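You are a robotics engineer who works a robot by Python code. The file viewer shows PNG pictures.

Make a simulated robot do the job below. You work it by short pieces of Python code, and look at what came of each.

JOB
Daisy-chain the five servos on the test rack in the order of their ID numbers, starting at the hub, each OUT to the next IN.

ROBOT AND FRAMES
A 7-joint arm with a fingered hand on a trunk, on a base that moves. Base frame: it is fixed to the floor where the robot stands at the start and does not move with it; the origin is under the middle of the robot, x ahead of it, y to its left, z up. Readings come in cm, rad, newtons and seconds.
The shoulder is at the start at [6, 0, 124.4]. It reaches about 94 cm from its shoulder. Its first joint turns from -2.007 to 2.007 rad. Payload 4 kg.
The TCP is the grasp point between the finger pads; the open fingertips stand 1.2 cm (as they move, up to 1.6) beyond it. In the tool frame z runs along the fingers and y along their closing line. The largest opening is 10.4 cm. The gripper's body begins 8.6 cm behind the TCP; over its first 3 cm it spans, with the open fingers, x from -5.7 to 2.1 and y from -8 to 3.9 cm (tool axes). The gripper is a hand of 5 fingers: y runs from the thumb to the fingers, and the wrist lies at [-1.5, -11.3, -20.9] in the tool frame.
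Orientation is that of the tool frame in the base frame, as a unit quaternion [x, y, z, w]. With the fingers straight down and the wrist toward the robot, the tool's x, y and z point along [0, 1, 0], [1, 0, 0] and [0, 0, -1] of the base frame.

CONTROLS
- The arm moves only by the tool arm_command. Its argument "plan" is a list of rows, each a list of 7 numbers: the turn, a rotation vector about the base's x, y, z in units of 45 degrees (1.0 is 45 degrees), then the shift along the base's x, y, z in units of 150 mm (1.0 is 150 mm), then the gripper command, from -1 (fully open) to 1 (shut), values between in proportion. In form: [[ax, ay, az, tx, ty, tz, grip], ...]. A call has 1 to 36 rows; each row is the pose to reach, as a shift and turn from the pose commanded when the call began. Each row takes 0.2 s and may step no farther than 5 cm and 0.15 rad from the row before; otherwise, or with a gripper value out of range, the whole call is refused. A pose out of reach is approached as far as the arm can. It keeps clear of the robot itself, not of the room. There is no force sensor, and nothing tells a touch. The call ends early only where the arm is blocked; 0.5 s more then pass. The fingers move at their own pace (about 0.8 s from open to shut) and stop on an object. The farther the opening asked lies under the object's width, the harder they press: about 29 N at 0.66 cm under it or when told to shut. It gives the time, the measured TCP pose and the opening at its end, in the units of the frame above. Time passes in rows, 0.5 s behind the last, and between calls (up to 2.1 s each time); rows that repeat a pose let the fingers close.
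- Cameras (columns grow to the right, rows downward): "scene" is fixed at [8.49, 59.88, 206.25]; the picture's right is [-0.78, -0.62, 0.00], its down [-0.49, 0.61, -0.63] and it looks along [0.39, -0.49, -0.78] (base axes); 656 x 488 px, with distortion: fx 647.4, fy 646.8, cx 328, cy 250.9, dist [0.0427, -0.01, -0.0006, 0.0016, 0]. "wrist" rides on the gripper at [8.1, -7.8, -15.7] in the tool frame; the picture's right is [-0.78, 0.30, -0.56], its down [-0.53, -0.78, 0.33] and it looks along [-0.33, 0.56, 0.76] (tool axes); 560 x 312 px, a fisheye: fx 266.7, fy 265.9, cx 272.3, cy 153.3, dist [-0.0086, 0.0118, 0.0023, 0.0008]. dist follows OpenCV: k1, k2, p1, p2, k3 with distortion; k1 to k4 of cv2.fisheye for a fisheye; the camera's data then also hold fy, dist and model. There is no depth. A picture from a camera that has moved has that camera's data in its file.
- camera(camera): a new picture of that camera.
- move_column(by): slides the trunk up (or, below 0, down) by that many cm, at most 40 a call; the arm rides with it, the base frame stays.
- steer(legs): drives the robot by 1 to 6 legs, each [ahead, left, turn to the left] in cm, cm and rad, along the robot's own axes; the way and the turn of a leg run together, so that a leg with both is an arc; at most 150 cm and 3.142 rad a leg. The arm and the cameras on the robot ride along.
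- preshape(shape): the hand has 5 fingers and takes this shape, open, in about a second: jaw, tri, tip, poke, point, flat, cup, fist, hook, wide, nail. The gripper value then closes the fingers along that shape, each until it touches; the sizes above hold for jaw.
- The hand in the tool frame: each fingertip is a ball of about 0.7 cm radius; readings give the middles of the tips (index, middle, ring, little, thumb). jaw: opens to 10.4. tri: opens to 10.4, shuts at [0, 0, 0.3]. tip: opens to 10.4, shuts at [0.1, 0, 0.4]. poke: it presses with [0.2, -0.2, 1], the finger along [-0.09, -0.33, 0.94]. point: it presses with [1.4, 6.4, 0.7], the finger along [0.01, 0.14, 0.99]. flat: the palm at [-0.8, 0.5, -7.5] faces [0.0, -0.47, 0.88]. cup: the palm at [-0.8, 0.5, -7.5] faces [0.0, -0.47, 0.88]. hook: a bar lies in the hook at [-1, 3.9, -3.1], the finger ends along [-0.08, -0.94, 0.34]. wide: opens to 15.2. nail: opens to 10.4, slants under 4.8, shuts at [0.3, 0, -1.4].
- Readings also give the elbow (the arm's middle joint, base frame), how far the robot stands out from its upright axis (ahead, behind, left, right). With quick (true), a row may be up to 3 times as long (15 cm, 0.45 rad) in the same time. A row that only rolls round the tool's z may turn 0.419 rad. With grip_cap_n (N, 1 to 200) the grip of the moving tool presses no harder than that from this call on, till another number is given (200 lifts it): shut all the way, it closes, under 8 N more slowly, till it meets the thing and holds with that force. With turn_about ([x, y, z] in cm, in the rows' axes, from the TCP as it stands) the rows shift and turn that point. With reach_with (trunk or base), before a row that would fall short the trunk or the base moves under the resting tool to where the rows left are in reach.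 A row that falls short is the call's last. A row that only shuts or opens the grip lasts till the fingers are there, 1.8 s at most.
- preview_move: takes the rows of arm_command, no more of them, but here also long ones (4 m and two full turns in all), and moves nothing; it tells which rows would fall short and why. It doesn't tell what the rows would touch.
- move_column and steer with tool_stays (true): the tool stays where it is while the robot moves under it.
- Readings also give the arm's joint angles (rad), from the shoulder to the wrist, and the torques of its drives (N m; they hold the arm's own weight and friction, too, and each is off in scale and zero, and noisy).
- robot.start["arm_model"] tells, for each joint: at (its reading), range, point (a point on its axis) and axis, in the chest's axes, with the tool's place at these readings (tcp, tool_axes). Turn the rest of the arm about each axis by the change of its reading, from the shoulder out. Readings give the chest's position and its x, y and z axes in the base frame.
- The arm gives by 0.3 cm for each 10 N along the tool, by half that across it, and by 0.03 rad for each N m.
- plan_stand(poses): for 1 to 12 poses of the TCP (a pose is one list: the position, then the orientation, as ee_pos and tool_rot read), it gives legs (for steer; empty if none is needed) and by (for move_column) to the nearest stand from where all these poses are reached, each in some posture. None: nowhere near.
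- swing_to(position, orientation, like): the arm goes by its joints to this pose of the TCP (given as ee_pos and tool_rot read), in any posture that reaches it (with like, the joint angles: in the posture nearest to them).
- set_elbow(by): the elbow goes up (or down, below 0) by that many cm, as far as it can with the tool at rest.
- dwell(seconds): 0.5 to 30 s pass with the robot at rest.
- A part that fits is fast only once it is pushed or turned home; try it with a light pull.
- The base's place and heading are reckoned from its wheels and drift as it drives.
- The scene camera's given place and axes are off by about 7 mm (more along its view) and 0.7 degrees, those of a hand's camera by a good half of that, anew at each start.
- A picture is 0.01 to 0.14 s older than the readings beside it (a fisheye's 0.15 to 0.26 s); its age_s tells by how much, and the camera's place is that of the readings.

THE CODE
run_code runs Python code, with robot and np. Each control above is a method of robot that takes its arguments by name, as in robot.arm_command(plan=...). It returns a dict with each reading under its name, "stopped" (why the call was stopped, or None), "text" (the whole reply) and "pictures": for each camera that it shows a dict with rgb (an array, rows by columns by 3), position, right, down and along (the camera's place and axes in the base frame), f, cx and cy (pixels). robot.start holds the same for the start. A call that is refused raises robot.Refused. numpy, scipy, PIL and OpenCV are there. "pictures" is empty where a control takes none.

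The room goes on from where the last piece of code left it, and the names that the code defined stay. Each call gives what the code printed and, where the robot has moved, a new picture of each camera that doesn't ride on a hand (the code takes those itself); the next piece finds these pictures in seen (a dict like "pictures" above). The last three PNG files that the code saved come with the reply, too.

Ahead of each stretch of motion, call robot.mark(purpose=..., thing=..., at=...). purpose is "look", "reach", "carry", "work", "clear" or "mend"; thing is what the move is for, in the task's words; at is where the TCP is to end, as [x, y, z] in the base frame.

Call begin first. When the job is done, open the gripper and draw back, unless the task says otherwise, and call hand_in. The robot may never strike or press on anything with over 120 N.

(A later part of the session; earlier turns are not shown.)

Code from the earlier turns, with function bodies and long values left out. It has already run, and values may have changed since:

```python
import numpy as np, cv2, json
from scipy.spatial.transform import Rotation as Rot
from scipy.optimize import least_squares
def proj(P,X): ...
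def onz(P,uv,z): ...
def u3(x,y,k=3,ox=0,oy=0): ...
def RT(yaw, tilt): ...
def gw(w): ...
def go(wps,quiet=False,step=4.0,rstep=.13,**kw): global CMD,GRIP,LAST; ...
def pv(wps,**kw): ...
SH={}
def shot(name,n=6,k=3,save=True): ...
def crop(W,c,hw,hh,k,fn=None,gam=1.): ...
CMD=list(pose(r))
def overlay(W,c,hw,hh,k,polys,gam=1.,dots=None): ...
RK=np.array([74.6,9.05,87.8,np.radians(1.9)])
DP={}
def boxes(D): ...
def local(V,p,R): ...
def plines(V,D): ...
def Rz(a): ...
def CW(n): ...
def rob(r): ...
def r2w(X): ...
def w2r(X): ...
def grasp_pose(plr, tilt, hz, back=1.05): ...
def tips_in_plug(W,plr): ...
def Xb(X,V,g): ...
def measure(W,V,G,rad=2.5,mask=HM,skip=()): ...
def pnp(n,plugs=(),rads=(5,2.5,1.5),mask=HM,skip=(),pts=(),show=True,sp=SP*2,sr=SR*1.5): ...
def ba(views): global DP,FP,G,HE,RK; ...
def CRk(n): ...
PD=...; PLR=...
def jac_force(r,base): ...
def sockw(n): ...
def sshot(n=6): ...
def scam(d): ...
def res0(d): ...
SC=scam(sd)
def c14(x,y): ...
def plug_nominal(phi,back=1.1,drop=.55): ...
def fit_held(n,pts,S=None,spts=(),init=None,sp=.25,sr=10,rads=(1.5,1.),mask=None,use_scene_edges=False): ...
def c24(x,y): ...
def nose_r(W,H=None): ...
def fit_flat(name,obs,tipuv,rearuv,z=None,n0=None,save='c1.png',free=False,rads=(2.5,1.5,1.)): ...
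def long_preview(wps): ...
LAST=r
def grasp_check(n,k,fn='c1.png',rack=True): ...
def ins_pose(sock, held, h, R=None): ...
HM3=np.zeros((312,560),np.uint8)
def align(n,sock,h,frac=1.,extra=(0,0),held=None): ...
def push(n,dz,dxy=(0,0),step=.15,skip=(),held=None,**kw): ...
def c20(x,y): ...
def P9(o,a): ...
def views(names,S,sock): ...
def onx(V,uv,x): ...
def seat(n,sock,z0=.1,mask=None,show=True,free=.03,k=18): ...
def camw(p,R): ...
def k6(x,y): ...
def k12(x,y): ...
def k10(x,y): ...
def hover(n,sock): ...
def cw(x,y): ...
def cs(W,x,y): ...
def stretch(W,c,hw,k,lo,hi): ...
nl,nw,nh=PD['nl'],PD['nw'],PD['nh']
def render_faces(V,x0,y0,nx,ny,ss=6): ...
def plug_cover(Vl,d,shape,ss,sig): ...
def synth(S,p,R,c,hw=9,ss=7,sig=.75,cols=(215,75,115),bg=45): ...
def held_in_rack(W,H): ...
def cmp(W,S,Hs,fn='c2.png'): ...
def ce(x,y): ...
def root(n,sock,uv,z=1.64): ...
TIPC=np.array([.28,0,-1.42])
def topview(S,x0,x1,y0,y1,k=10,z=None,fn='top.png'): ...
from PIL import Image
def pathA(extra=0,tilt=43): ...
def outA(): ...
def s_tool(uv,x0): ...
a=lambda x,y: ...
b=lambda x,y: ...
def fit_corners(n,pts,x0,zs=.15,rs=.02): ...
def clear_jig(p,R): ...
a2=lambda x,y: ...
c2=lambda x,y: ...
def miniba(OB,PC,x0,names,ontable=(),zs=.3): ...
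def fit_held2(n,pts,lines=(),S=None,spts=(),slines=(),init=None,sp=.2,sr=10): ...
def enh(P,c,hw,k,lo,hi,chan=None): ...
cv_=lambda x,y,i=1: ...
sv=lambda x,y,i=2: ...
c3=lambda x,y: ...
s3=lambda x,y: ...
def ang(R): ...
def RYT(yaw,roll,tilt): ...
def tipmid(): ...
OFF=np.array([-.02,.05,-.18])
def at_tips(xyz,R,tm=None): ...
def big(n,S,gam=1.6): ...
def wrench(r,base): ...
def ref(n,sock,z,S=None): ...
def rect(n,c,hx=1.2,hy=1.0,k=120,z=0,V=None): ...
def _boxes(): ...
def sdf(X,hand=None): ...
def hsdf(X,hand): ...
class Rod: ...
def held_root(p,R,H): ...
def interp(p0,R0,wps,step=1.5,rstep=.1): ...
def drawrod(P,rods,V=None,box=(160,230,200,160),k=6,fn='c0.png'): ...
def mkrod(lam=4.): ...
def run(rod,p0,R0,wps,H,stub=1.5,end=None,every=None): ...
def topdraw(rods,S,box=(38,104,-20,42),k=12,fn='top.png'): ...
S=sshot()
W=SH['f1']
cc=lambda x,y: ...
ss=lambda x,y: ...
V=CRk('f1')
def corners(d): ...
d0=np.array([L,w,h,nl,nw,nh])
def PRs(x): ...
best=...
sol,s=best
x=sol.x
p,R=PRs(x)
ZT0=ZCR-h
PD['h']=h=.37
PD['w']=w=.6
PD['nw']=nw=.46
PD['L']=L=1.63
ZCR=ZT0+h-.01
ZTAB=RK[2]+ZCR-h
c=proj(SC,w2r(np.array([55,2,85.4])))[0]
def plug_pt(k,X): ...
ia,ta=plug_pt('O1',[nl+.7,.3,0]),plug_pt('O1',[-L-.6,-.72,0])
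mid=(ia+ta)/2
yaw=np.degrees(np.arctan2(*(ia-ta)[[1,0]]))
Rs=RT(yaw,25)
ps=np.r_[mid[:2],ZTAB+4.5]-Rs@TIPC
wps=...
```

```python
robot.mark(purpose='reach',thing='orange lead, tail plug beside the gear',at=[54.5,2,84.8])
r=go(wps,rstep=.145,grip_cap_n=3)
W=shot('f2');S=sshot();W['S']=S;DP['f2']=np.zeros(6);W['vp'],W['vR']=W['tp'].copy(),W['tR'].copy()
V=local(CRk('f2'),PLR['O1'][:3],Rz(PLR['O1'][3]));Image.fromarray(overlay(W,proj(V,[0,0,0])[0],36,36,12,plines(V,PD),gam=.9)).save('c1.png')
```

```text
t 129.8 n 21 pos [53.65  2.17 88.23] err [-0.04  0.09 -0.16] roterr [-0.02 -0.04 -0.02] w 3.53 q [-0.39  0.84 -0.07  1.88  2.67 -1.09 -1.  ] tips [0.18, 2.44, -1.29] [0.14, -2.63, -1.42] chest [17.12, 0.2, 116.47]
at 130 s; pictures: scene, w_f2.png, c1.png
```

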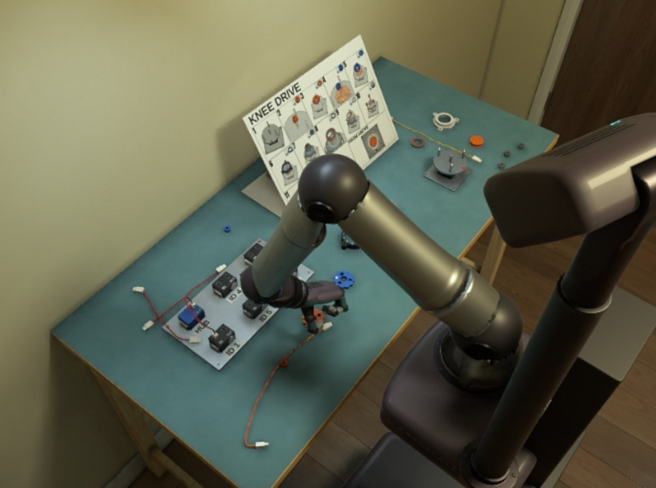

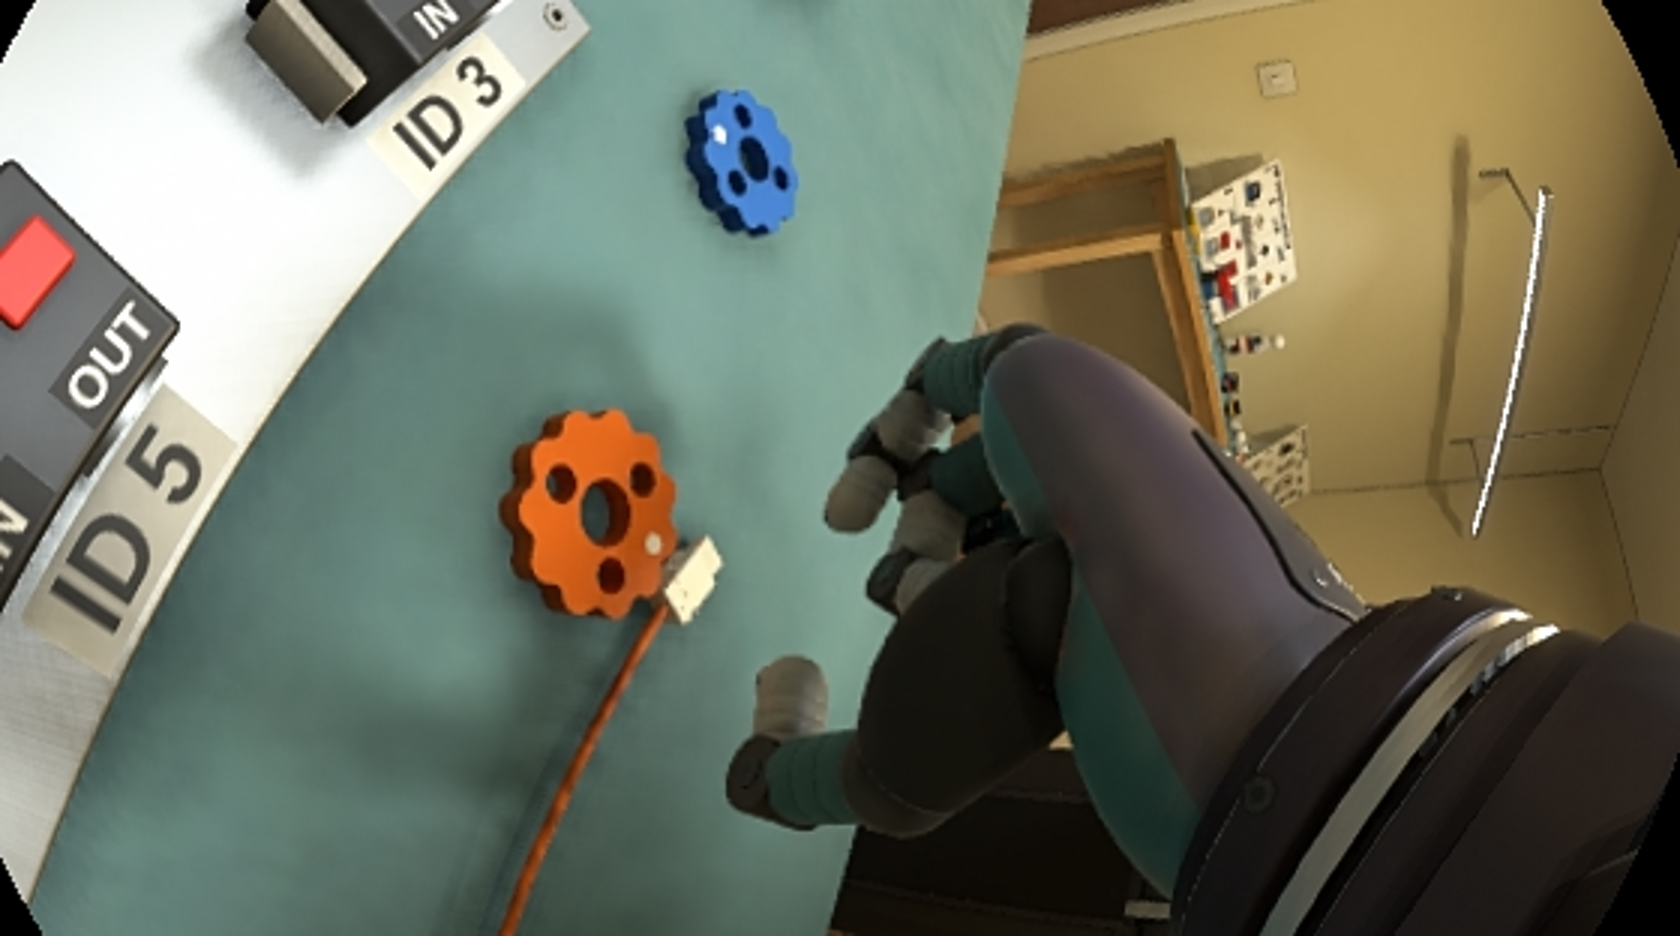

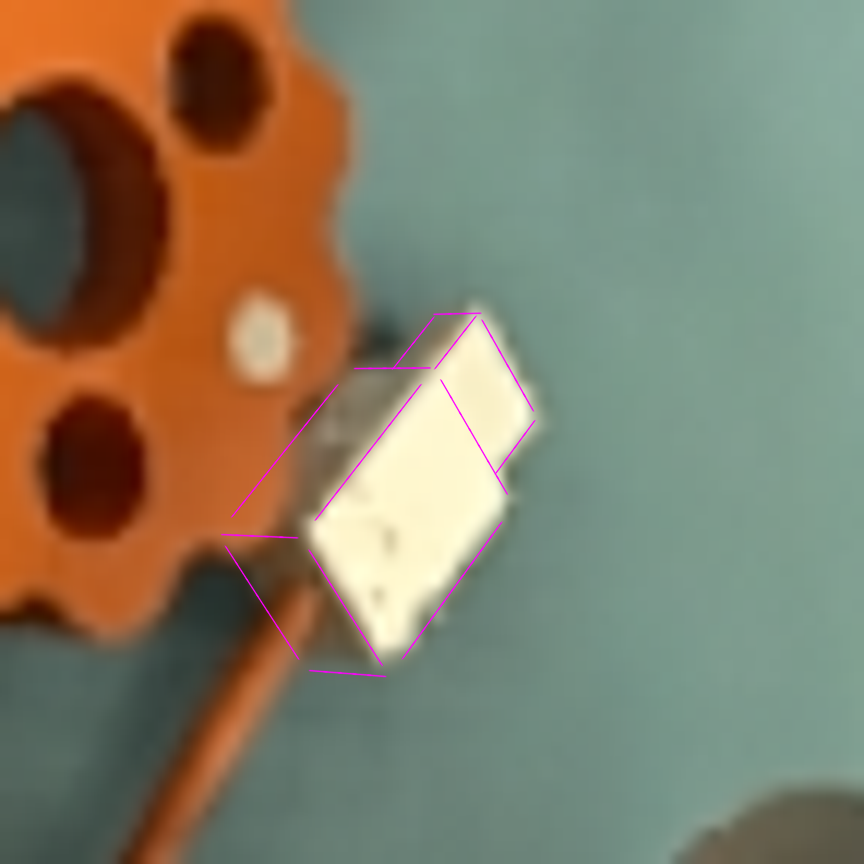

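```python
off=W['vp']-W['cmd'][0];TQ=LAST['joint torques']
pl=np.r_[mid[:2]+[-.05,0],ZTAB+.85]-Rs@TIPC-off
r=go([(pl+[0,0,.7],Rs,gw(3.5),1.5),(pl,Rs,gw(3.4),.4)]);print(jac_force(LAST,TQ))
r=go([(None,None,gw(1.2))],grip_cap_n=3)
W=shot('f3',save=False);crop(W,(265,195),40,40,10,'c1.png',gam=.9);print(jac_force(LAST,TQ))
```

```text
t 131.0 n 4 pos [53.58  2.05 84.8 ] err [-0.09  0.05 -0.11] roterr [-0.07  0.18 -0.24] w 3.44 q [-0.29  0.94  0.04  1.85  2.56 -1.07 -0.9 ] tips [0.19, 2.44, -1.39] [0.21, -2.51, -1.43] chest [17.14, 0.2, 116.5]
[ 0.63 -0.58 -0.49]
t 132.4 n 1 pos [53.75  2.04 84.83] err [ 0.08  0.04 -0.08] roterr [-0.16  0.07 -0.11] w 1.95 q [-0.29  0.94  0.04  1.85  2.56 -1.07 -0.9 ] tips [0.28, 1.75, -1.42] [0.22, -1.83, -1.58] chest [17.12, 0.2, 116.5]
c1.png origin 225 155 k 10
[ 1.11 -1.4  -1.09]
at 132 s; pictures: scene, c1.png
```

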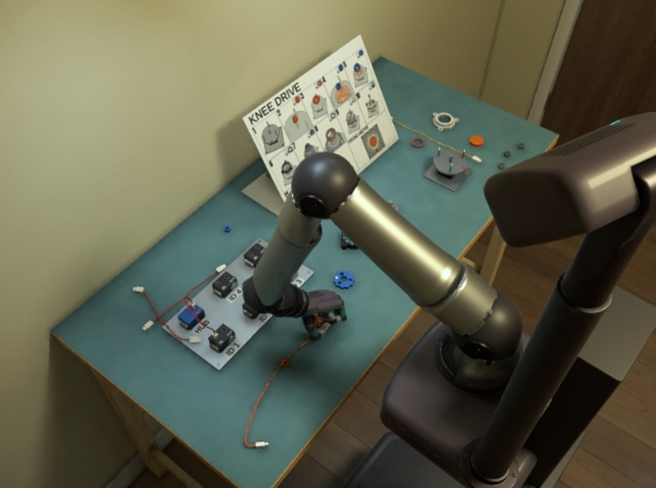

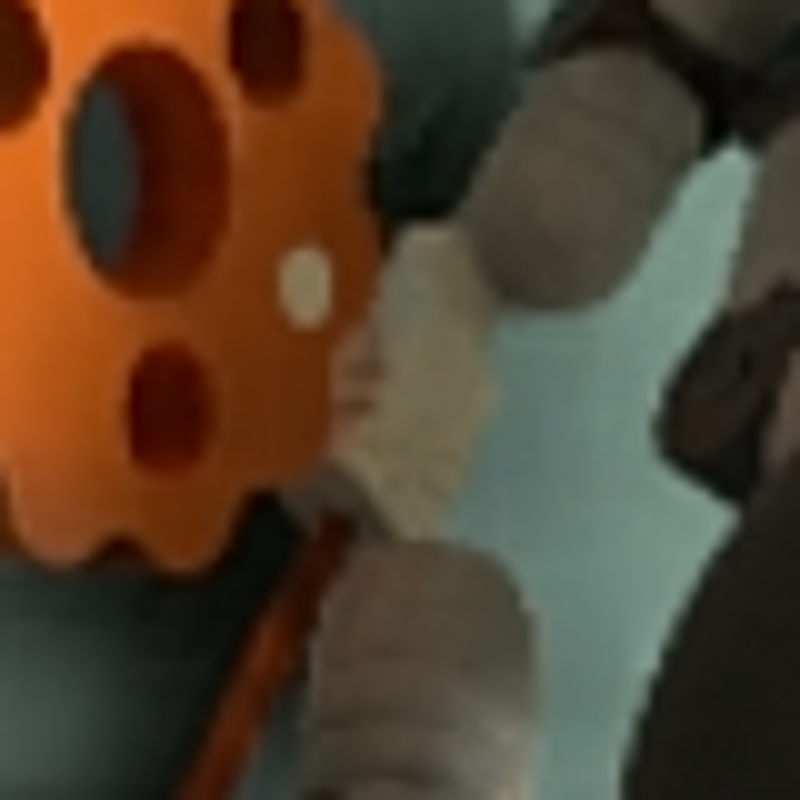

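```python
c0=CMD[0]+CMD[1]@TIPC;Rs2=RT(yaw-14,25)
wps=[(c0+[-1.2,.1,.15]-Rs@TIPC,Rs,None,.7),(c0+[-4.6,1.2,.05]-Rs2@TIPC,Rs2,None,1.2)]
pv(wps)
robot.mark(purpose='carry',thing='orange lead tail plug, clear of the gear',at=[49,3.4,84.9])
r=go(wps)
W=shot('f4',save=False);crop(W,(265,195),40,40,10,'c1.png',gam=.9);S=sshot();topview(S,40,76,-8,36,k=18)
```

```text
6 every row is in reach
fingertips at the last pose, as now bent (base frame): [[49.4, 1.6, 86.0], [50.5, 3.4, 90.0], [49.5, 3.9, 91.3], [48.8, 4.3, 92.3], [50.3, 5.0, 86.1]]
t 134.2 n 6 pos [49.12  3.39 84.91] err [ 0.02 -0.01 -0.05] roterr [ 0.04  0.18 -0.16] w 1.9 q [-0.17  0.92  0.18  1.92  2.63 -1.1  -0.69] tips [0.25, 1.49, -1.38] [0.31, -1.7, -1.59] chest [17.14, 0.06, 116.45]
c1.png origin 225 155 k 10
at 135 s; pictures: scene, c1.png, top.png
```

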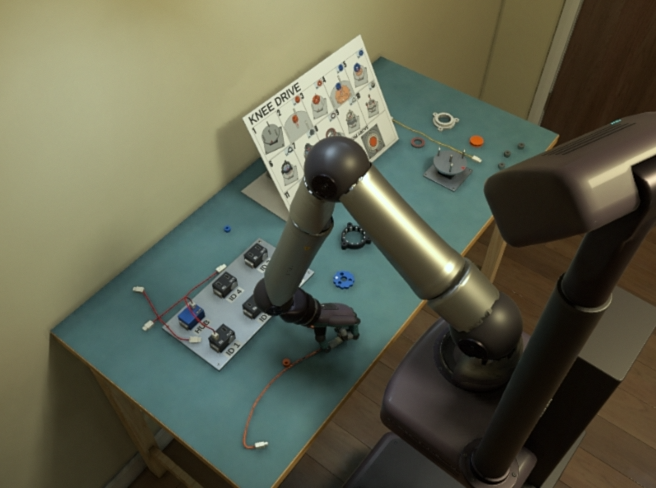

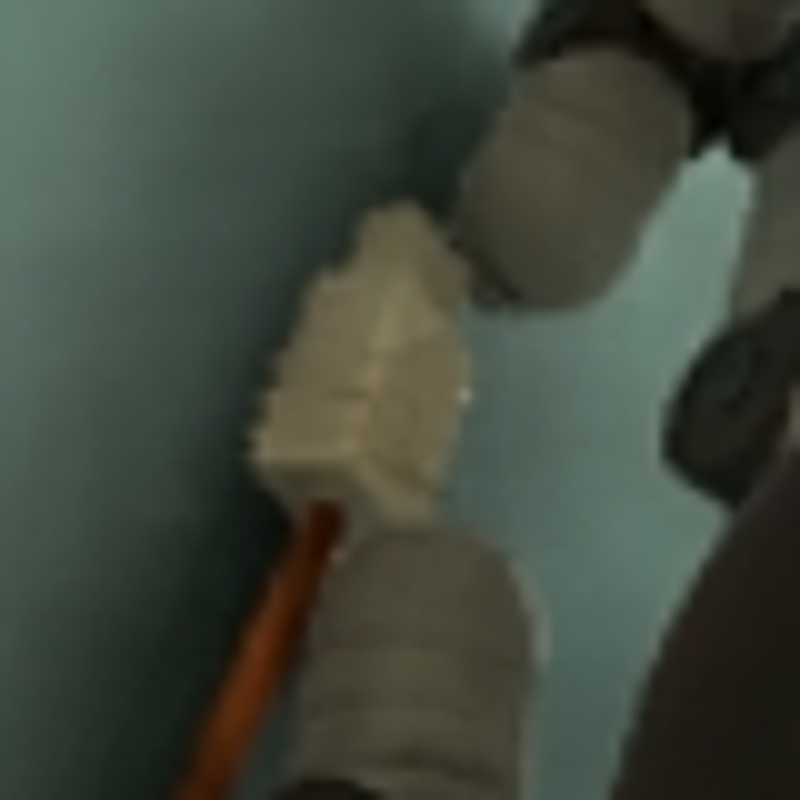

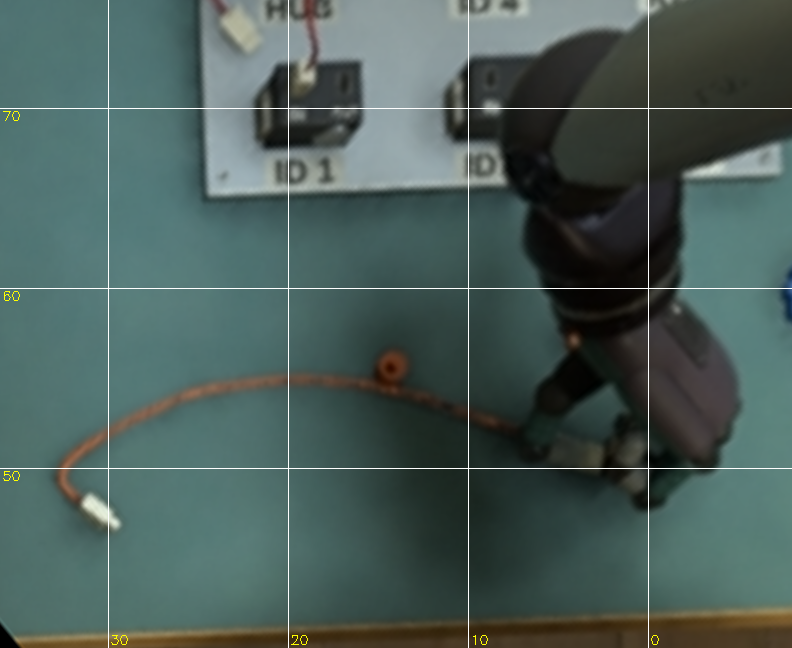

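```python
c1=CMD[0]+CMD[1]@TIPC;Rg=RT(-12,48)
wps=[(None,None,gw(3.0)),(None,None,gw(3.3)),(c1+[0,0,2.2]-Rs2@TIPC,Rs2,gw(3.2),1.1),(c1+[.4,.6,3.2]-Rg@TIPC,Rg,gw(2.2))]
pv(wps,rstep=.145)
robot.mark(purpose='reach',thing='orange lead, tail plug',at=[50,3,84.8])
r=go(wps,rstep=.145,grip_cap_n=6)
W=shot('f5');S=sshot();W['S']=S;DP['f5']=np.zeros(6);W['vp'],W['vR']=W['tp'].copy(),W['tR'].copy()
crop(W,(235,195),25,25,20,'c1.png',gam=.8);crop(S,proj(SC,w2r(np.array([50,3,85.4])))[0],16,16,24,'c0.png',gam=.7)
```

```text
16 every row is in reach
fingertips at the last pose, as now bent (base frame): [[51.8, 3.5, 89.2], [50.3, 5.9, 92.7], [50.0, 5.4, 94.3], [49.8, 5.1, 95.6], [48.6, 4.3, 89.3]]
t 141.4 n 16 pos [49.98  2.63 88.4 ] err [-0.09  0.07 -0.18] roterr [-0.1  -0.02 -0.25] w 2.3 q [-0.53  0.91  0.26  2.26  1.67 -1.21 -1.03] tips [0.27, 1.93, -1.4] [0.3, -1.86, -1.51] chest [17.15, 0.14, 116.41]
c1.png origin 210 170 k 20
c0.png origin 325 325 k 24
at 141 s; pictures: scene, w_f5.png, c1.png, c0.png
```

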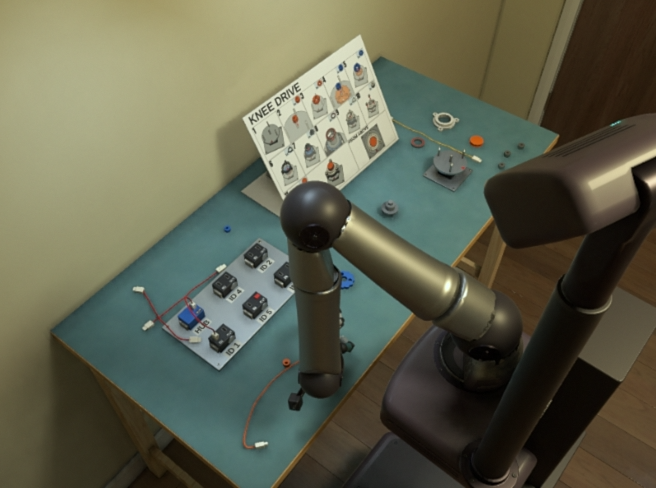

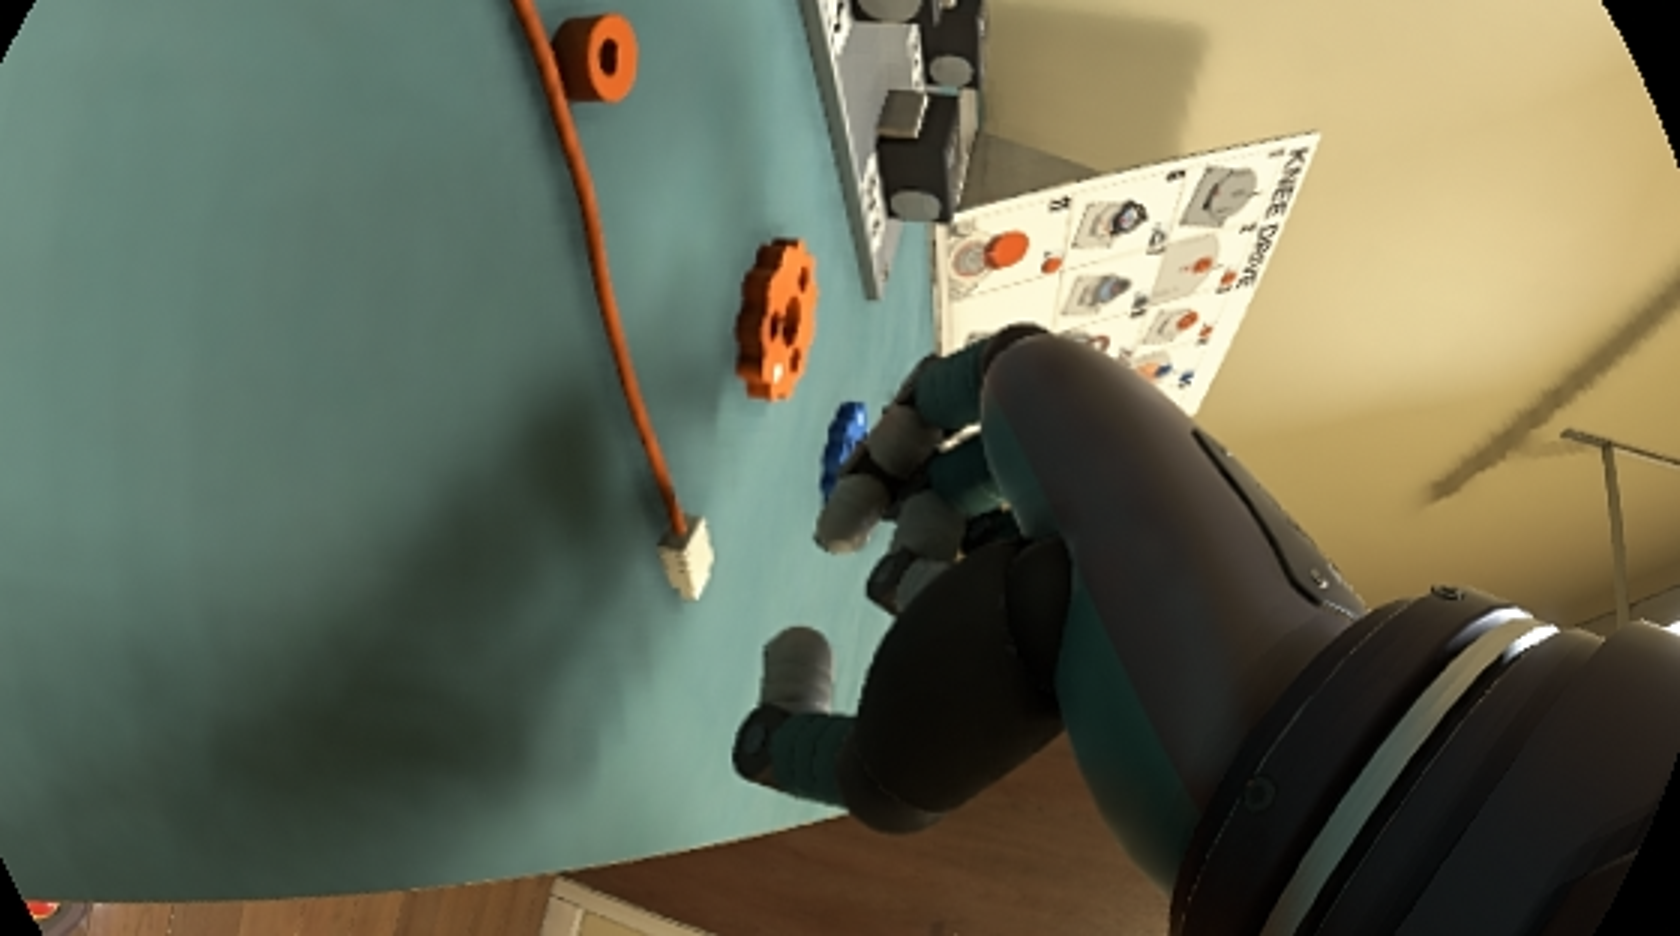

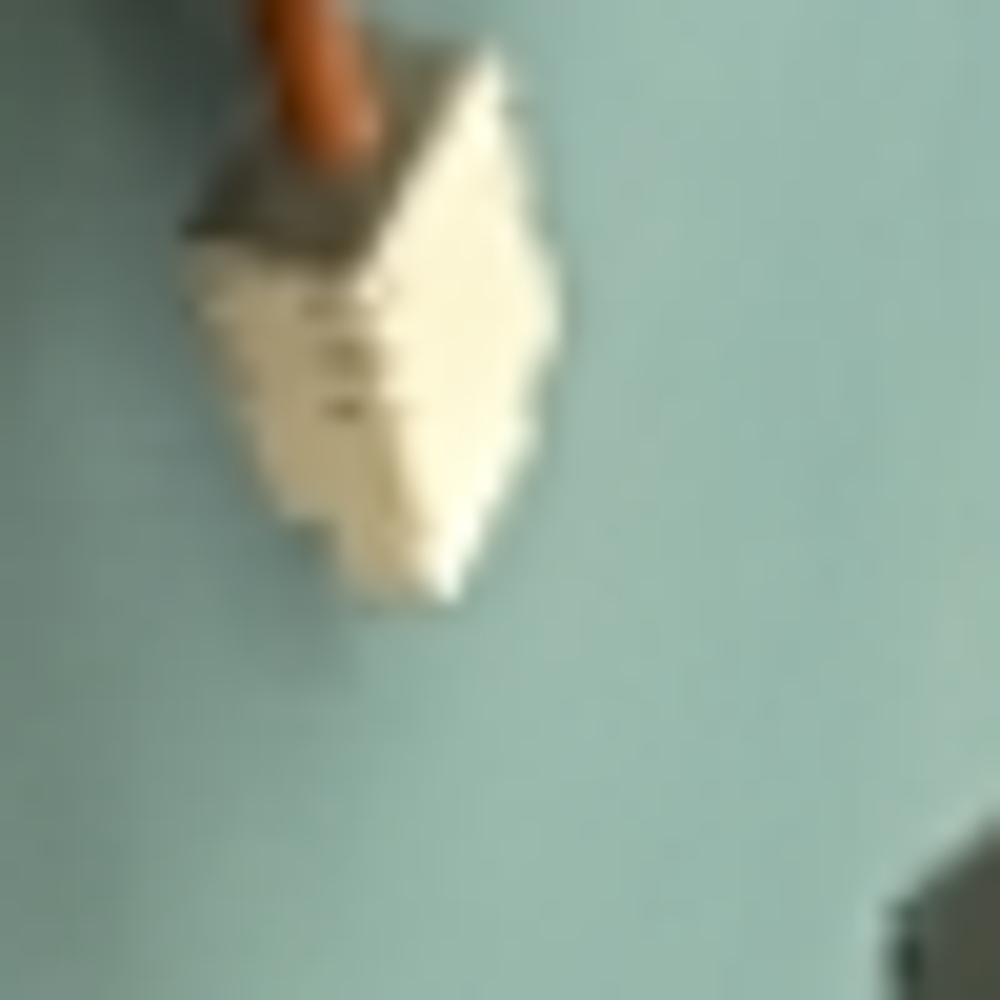

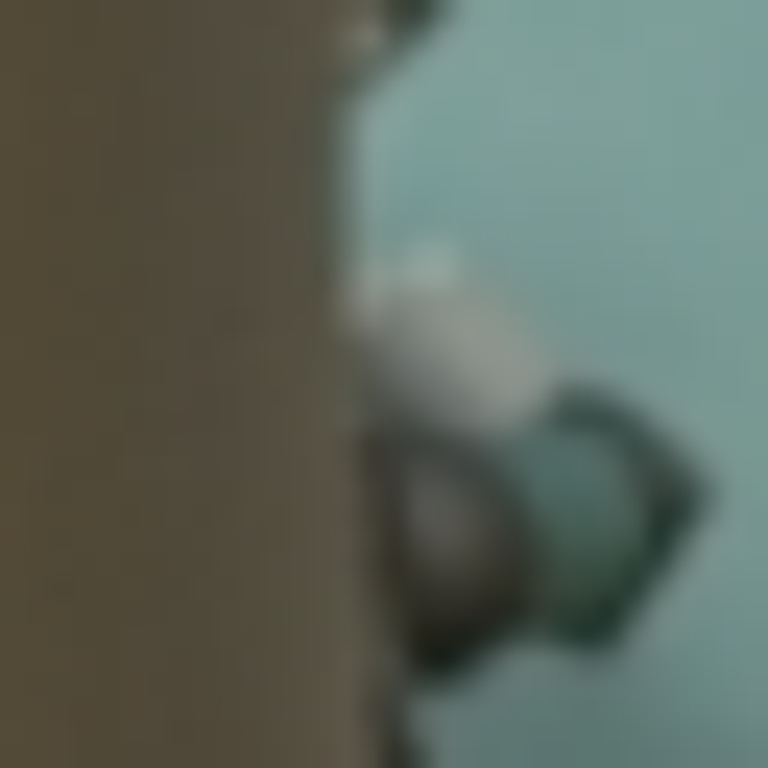

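```python
pnp('f5',mask=HM3,show=False,rads=(4,2,1.5))
c4=lambda x,y:u3(x,y,20,210,170)
pts=[((-L,w,h),c4(495,40)),((-L,-w,h),c4(355,280)),((-L,-w,-h),c4(178,240)),((-L,0,0),c4(335,140)),((0,w,h),c4(570,305)),((0,-w,-h),c4(285,522)),((nl,-nw,nh),c4(452,610)),((nl,-nw,-nh),c4(355,597))]
x,Vl=fit_corners('f5',pts,np.r_[w2r(np.array([50,3,85.4]))[:2],-1.8,ZCR,0,0],zs=.03)
PLR['O1']=np.r_[x[:2],x[3],x[2]]
Image.fromarray(overlay(W,(230,187),20,20,20,plines(Vl,PD),gam=1.)).save('c0.png')
print(tips_in_plug(W,PLR['O1']))
pg,Rg=grasp_pose(PLR['O1'],48,.6,1.2);Hn=plug_nominal(48,1.2,.38);pi2,Ri2=ins_pose('1O',Hn,1.)
long_preview([(pg,Rg),(pg+[0,0,4],Rg),([55,10,96],RT(-3,10)),([63,16,96],RT(0,-30)),(pi2,Ri2)])
```

```text
f5 edges 55 med 0.46 dp [0.07 0.03 0.  ] [ 0.13 -0.18 -0.01] TCP [50.05  2.66 88.4 ] minus cmd [-0.02  0.09 -0.18] [ 0.03 -0.2  -0.26]
res 1.7931824131902658 world [50.4   2.5  85.44] psi -109.80288016263017 pitch roll [-0.62 -0.03]
[[-1.49  1.36  4.08]
 [-1.09 -2.41  4.12]]
every row is in reach
at 141 s; pictures: scene, c0.png
```

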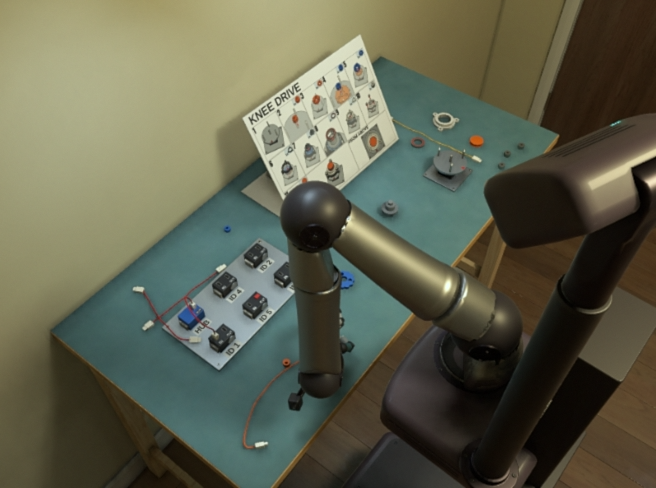

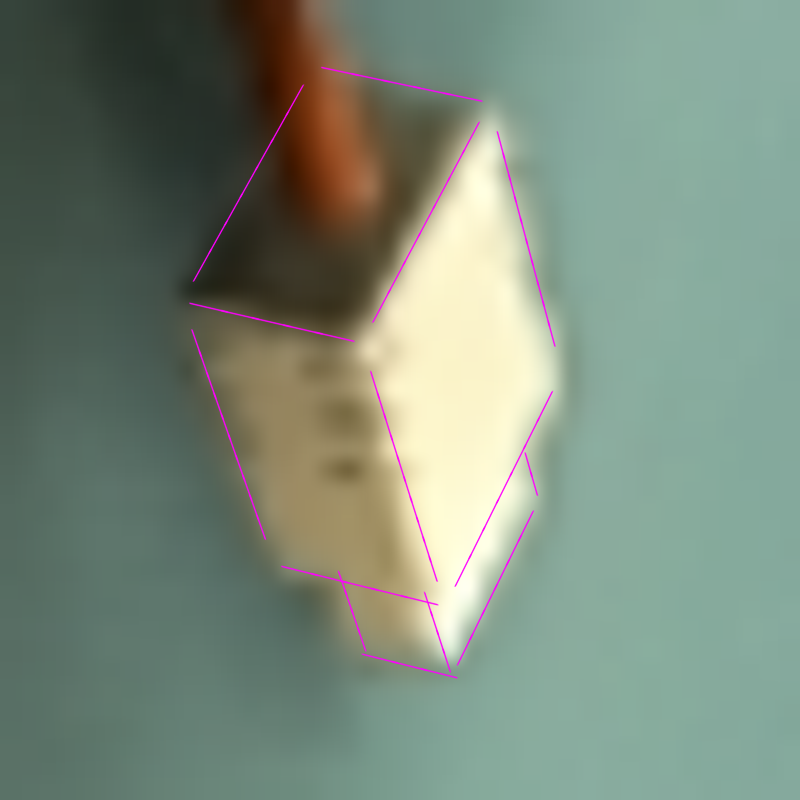

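```python
off=W['vp']-W['cmd'][0];p1,Rg=grasp_pose(PLR['O1'],48,1.2,1.2)
r=go([(p1-off+[0,0,1.],Rg,gw(2.1),1.2),(p1-off,Rg,gw(2.1),.5)],rstep=.08)
W=grasp_check('f6','O1');print(ang(W['vR']))
```

```text
t 142.6 n 4 pos [50.43  2.37 85.56] err [ 0.02  0.01 -0.14] roterr [-0.01 -0.2  -0.26] w 2.19 q [-0.5   1.01  0.24  2.15  1.74 -1.21 -1.02] tips [0.15, 1.83, -1.47] [0.3, -1.86, -1.51] chest [17.17, 0.15, 116.41]
f6 edges 35 med 0.18 dp [0.05 0.06 0.11] [ 0.   -0.19  0.02] TCP [50.48  2.43 85.67] minus cmd [ 0.07  0.06 -0.02] [-0.01 -0.39 -0.24]
tips (along nose, across, height over table) [-1.14  1.93  1.49 -1.29 -1.76  1.38]
yaw -20.0 roll -0.4 tilt 47.9
at 143 s; pictures: scene, c1.png
```

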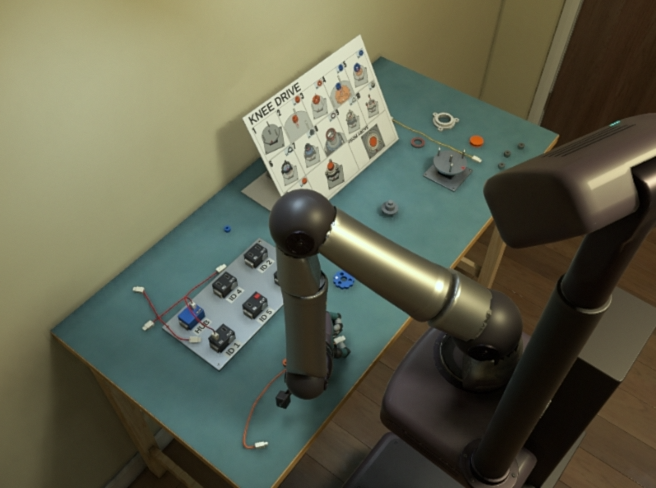

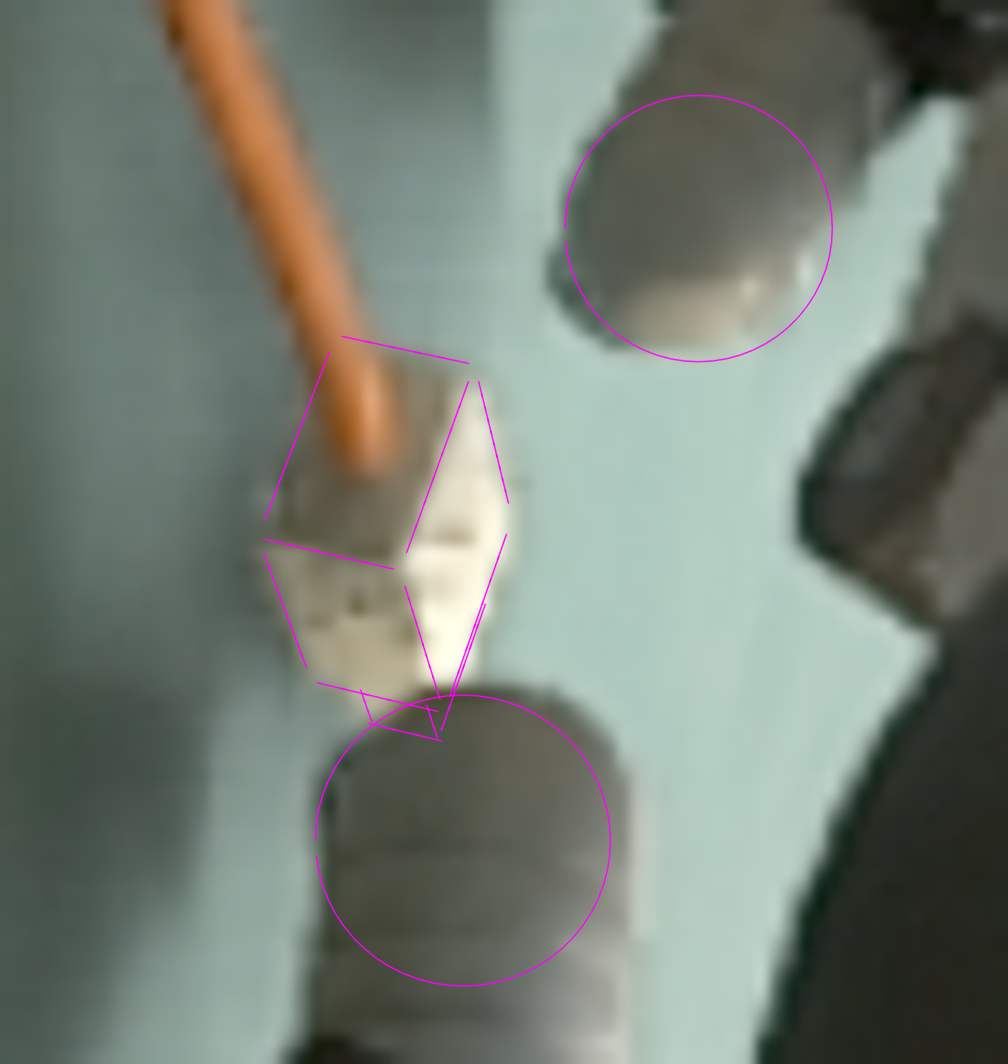

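```python
TQ=LAST['joint torques'];side=CMD[1][:,1]
r=go([(CMD[0]-.08*side+[0,0,-.85],None,None,.3)]);F=jac_force(LAST,TQ);print(F)
if F[2]<5: r=go([(CMD[0]+[0,0,-.2],None,None,.3)]);print(jac_force(LAST,TQ))
W=grasp_check('f7','O1',fn=None)
r=go([(None,None,1.)],grip_cap_n=6);W=grasp_check('f8','O1',fn=None)
robot.mark(purpose='carry',thing='orange lead to ID1 OUT',at=[69.6,18.3,90.5])
r=go([(CMD[0]+[0,0,3.2],None,1.,.81)]);W=shot('f9',save=False)
Image.fromarray(np.hstack([np.array(crop(SH[n],(268,198),18,22,14,gam=.7)) for n in['f7','f8','f9']])).save('c1.png')
```

```text
t 143.6 n 3 pos [50.45  2.41 84.93] err [0.11 0.02 0.08] roterr [-0.09 -0.44 -0.22] w 2.25 q [-0.51  1.03  0.24  2.14  1.73 -1.21 -1.  ] tips [0.15, 1.83, -1.47] [0.21, -1.8, -1.65] chest [17.11, 0.13, 116.42]
[-1.39 -0.23 10.06]
f7 edges 31 med 0.29 dp [-0.02  0.03  0.04] [-0.06 -0.17  0.02] TCP [50.43  2.44 84.97] minus cmd [0.09 0.04 0.12] [-0.15 -0.61 -0.2 ]
tips (along nose, across, height over table) [-1.13  1.87  0.8  -1.32 -1.76  0.83]
t 144.5 n 1 pos [50.45  2.37 84.94] err [ 0.11 -0.02  0.09] roterr [ 0.02 -0.68 -0.31] w 1.45 q [-0.51  1.03  0.24  2.14  1.73 -1.21 -1.  ] tips [0.27, 1.41, -1.25] [0.21, -1.41, -1.51] chest [17.17, 0.12, 116.41]
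f8 edges 22 med 0.23 dp [-0.08  0.07  0.07] [-0.06 -0.31  0.  ] TCP [50.37  2.44 85.01] minus cmd [0.03 0.05 0.17] [-0.04 -0.99 -0.31]
tips (along nose, across, height over table) [-1.03  1.39  0.61 -1.2  -1.43  0.78]
t 145.9 n 4 pos [50.34  2.4  87.9 ] err [ 0.    0.01 -0.15] roterr [-0.11 -0.32 -0.37] w 0.5 q [-0.49  0.93  0.26  2.19  1.77 -1.22 -1.06] tips [0.35, 0.79, -1.32] [0.22, -1.4, -1.42] chest [17.16, 0.15, 116.4]
at 146 s; pictures: scene, c1.png
```

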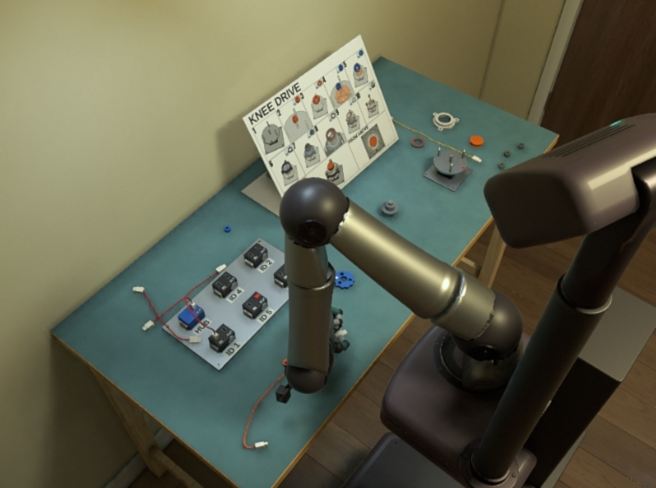

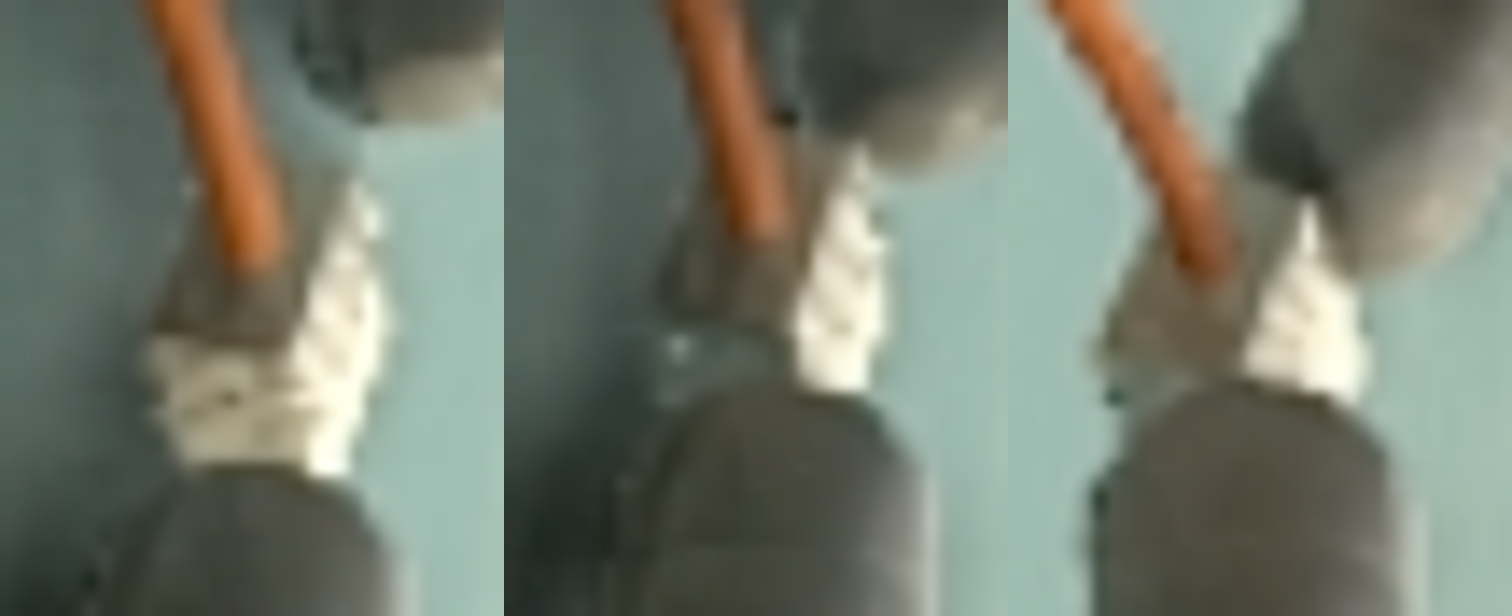

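```python
Hn=plug_nominal(48,1.15,.42);Hn=(Hn[0]+[0,-.3,0],Hn[1]);pi2,Ri2=ins_pose('1O',Hn,1.0)
wps=[([51,6,96.],RT(-15,30),1.),([58,13,99.],RT(-5,-5),1.),([66,16.8,96.],RT(2,-36),1.,3.),(pi2+[0,-.2,1.6],Ri2,1.,2.),(pi2-OFF,Ri2,1.,.8)]
pv(wps,rstep=.12)
r=go(wps,rstep=.12,grip_cap_n=8)
W,S=hover('f10','1O');big('f10',S);print(ang(W['vR']))
```

```text
19 every row is in reach
fingertips at the last pose, as now bent (base frame): [[70.7, 17.8, 91.6], [69.6, 14.0, 93.8], [69.4, 12.3, 93.3], [69.3, 11.2, 93.0], [68.5, 17.6, 91.6]]
t 150.4 n 19 pos [70.   18.24 90.43] err [ 0.09 -0.08 -0.09] roterr [ 0.02  0.14 -0.07] w 0.46 q [ 0.7   1.22  0.91  2.   -0.08 -0.31 -0.17] tips [0.49, 0.76, -1.3] [0.33, -1.39, -1.51] chest [17.24, -0.02, 116.41]
f10 edges 99 med 0.1 dp [-0.09  0.06 -0.03] [ 0.04  0.06 -0.03] TCP [69.91 18.3  90.4 ] minus cmd [-0.   -0.01 -0.12] [ 0.06  0.2  -0.09]
wrist origin 251,181 k24; scene origin [210 312] k32 at x offset 768
yaw 2.1 roll 0.2 tilt -42.1
at 150 s; pictures: scene, w_f10.png, c1.png, c0.png
```

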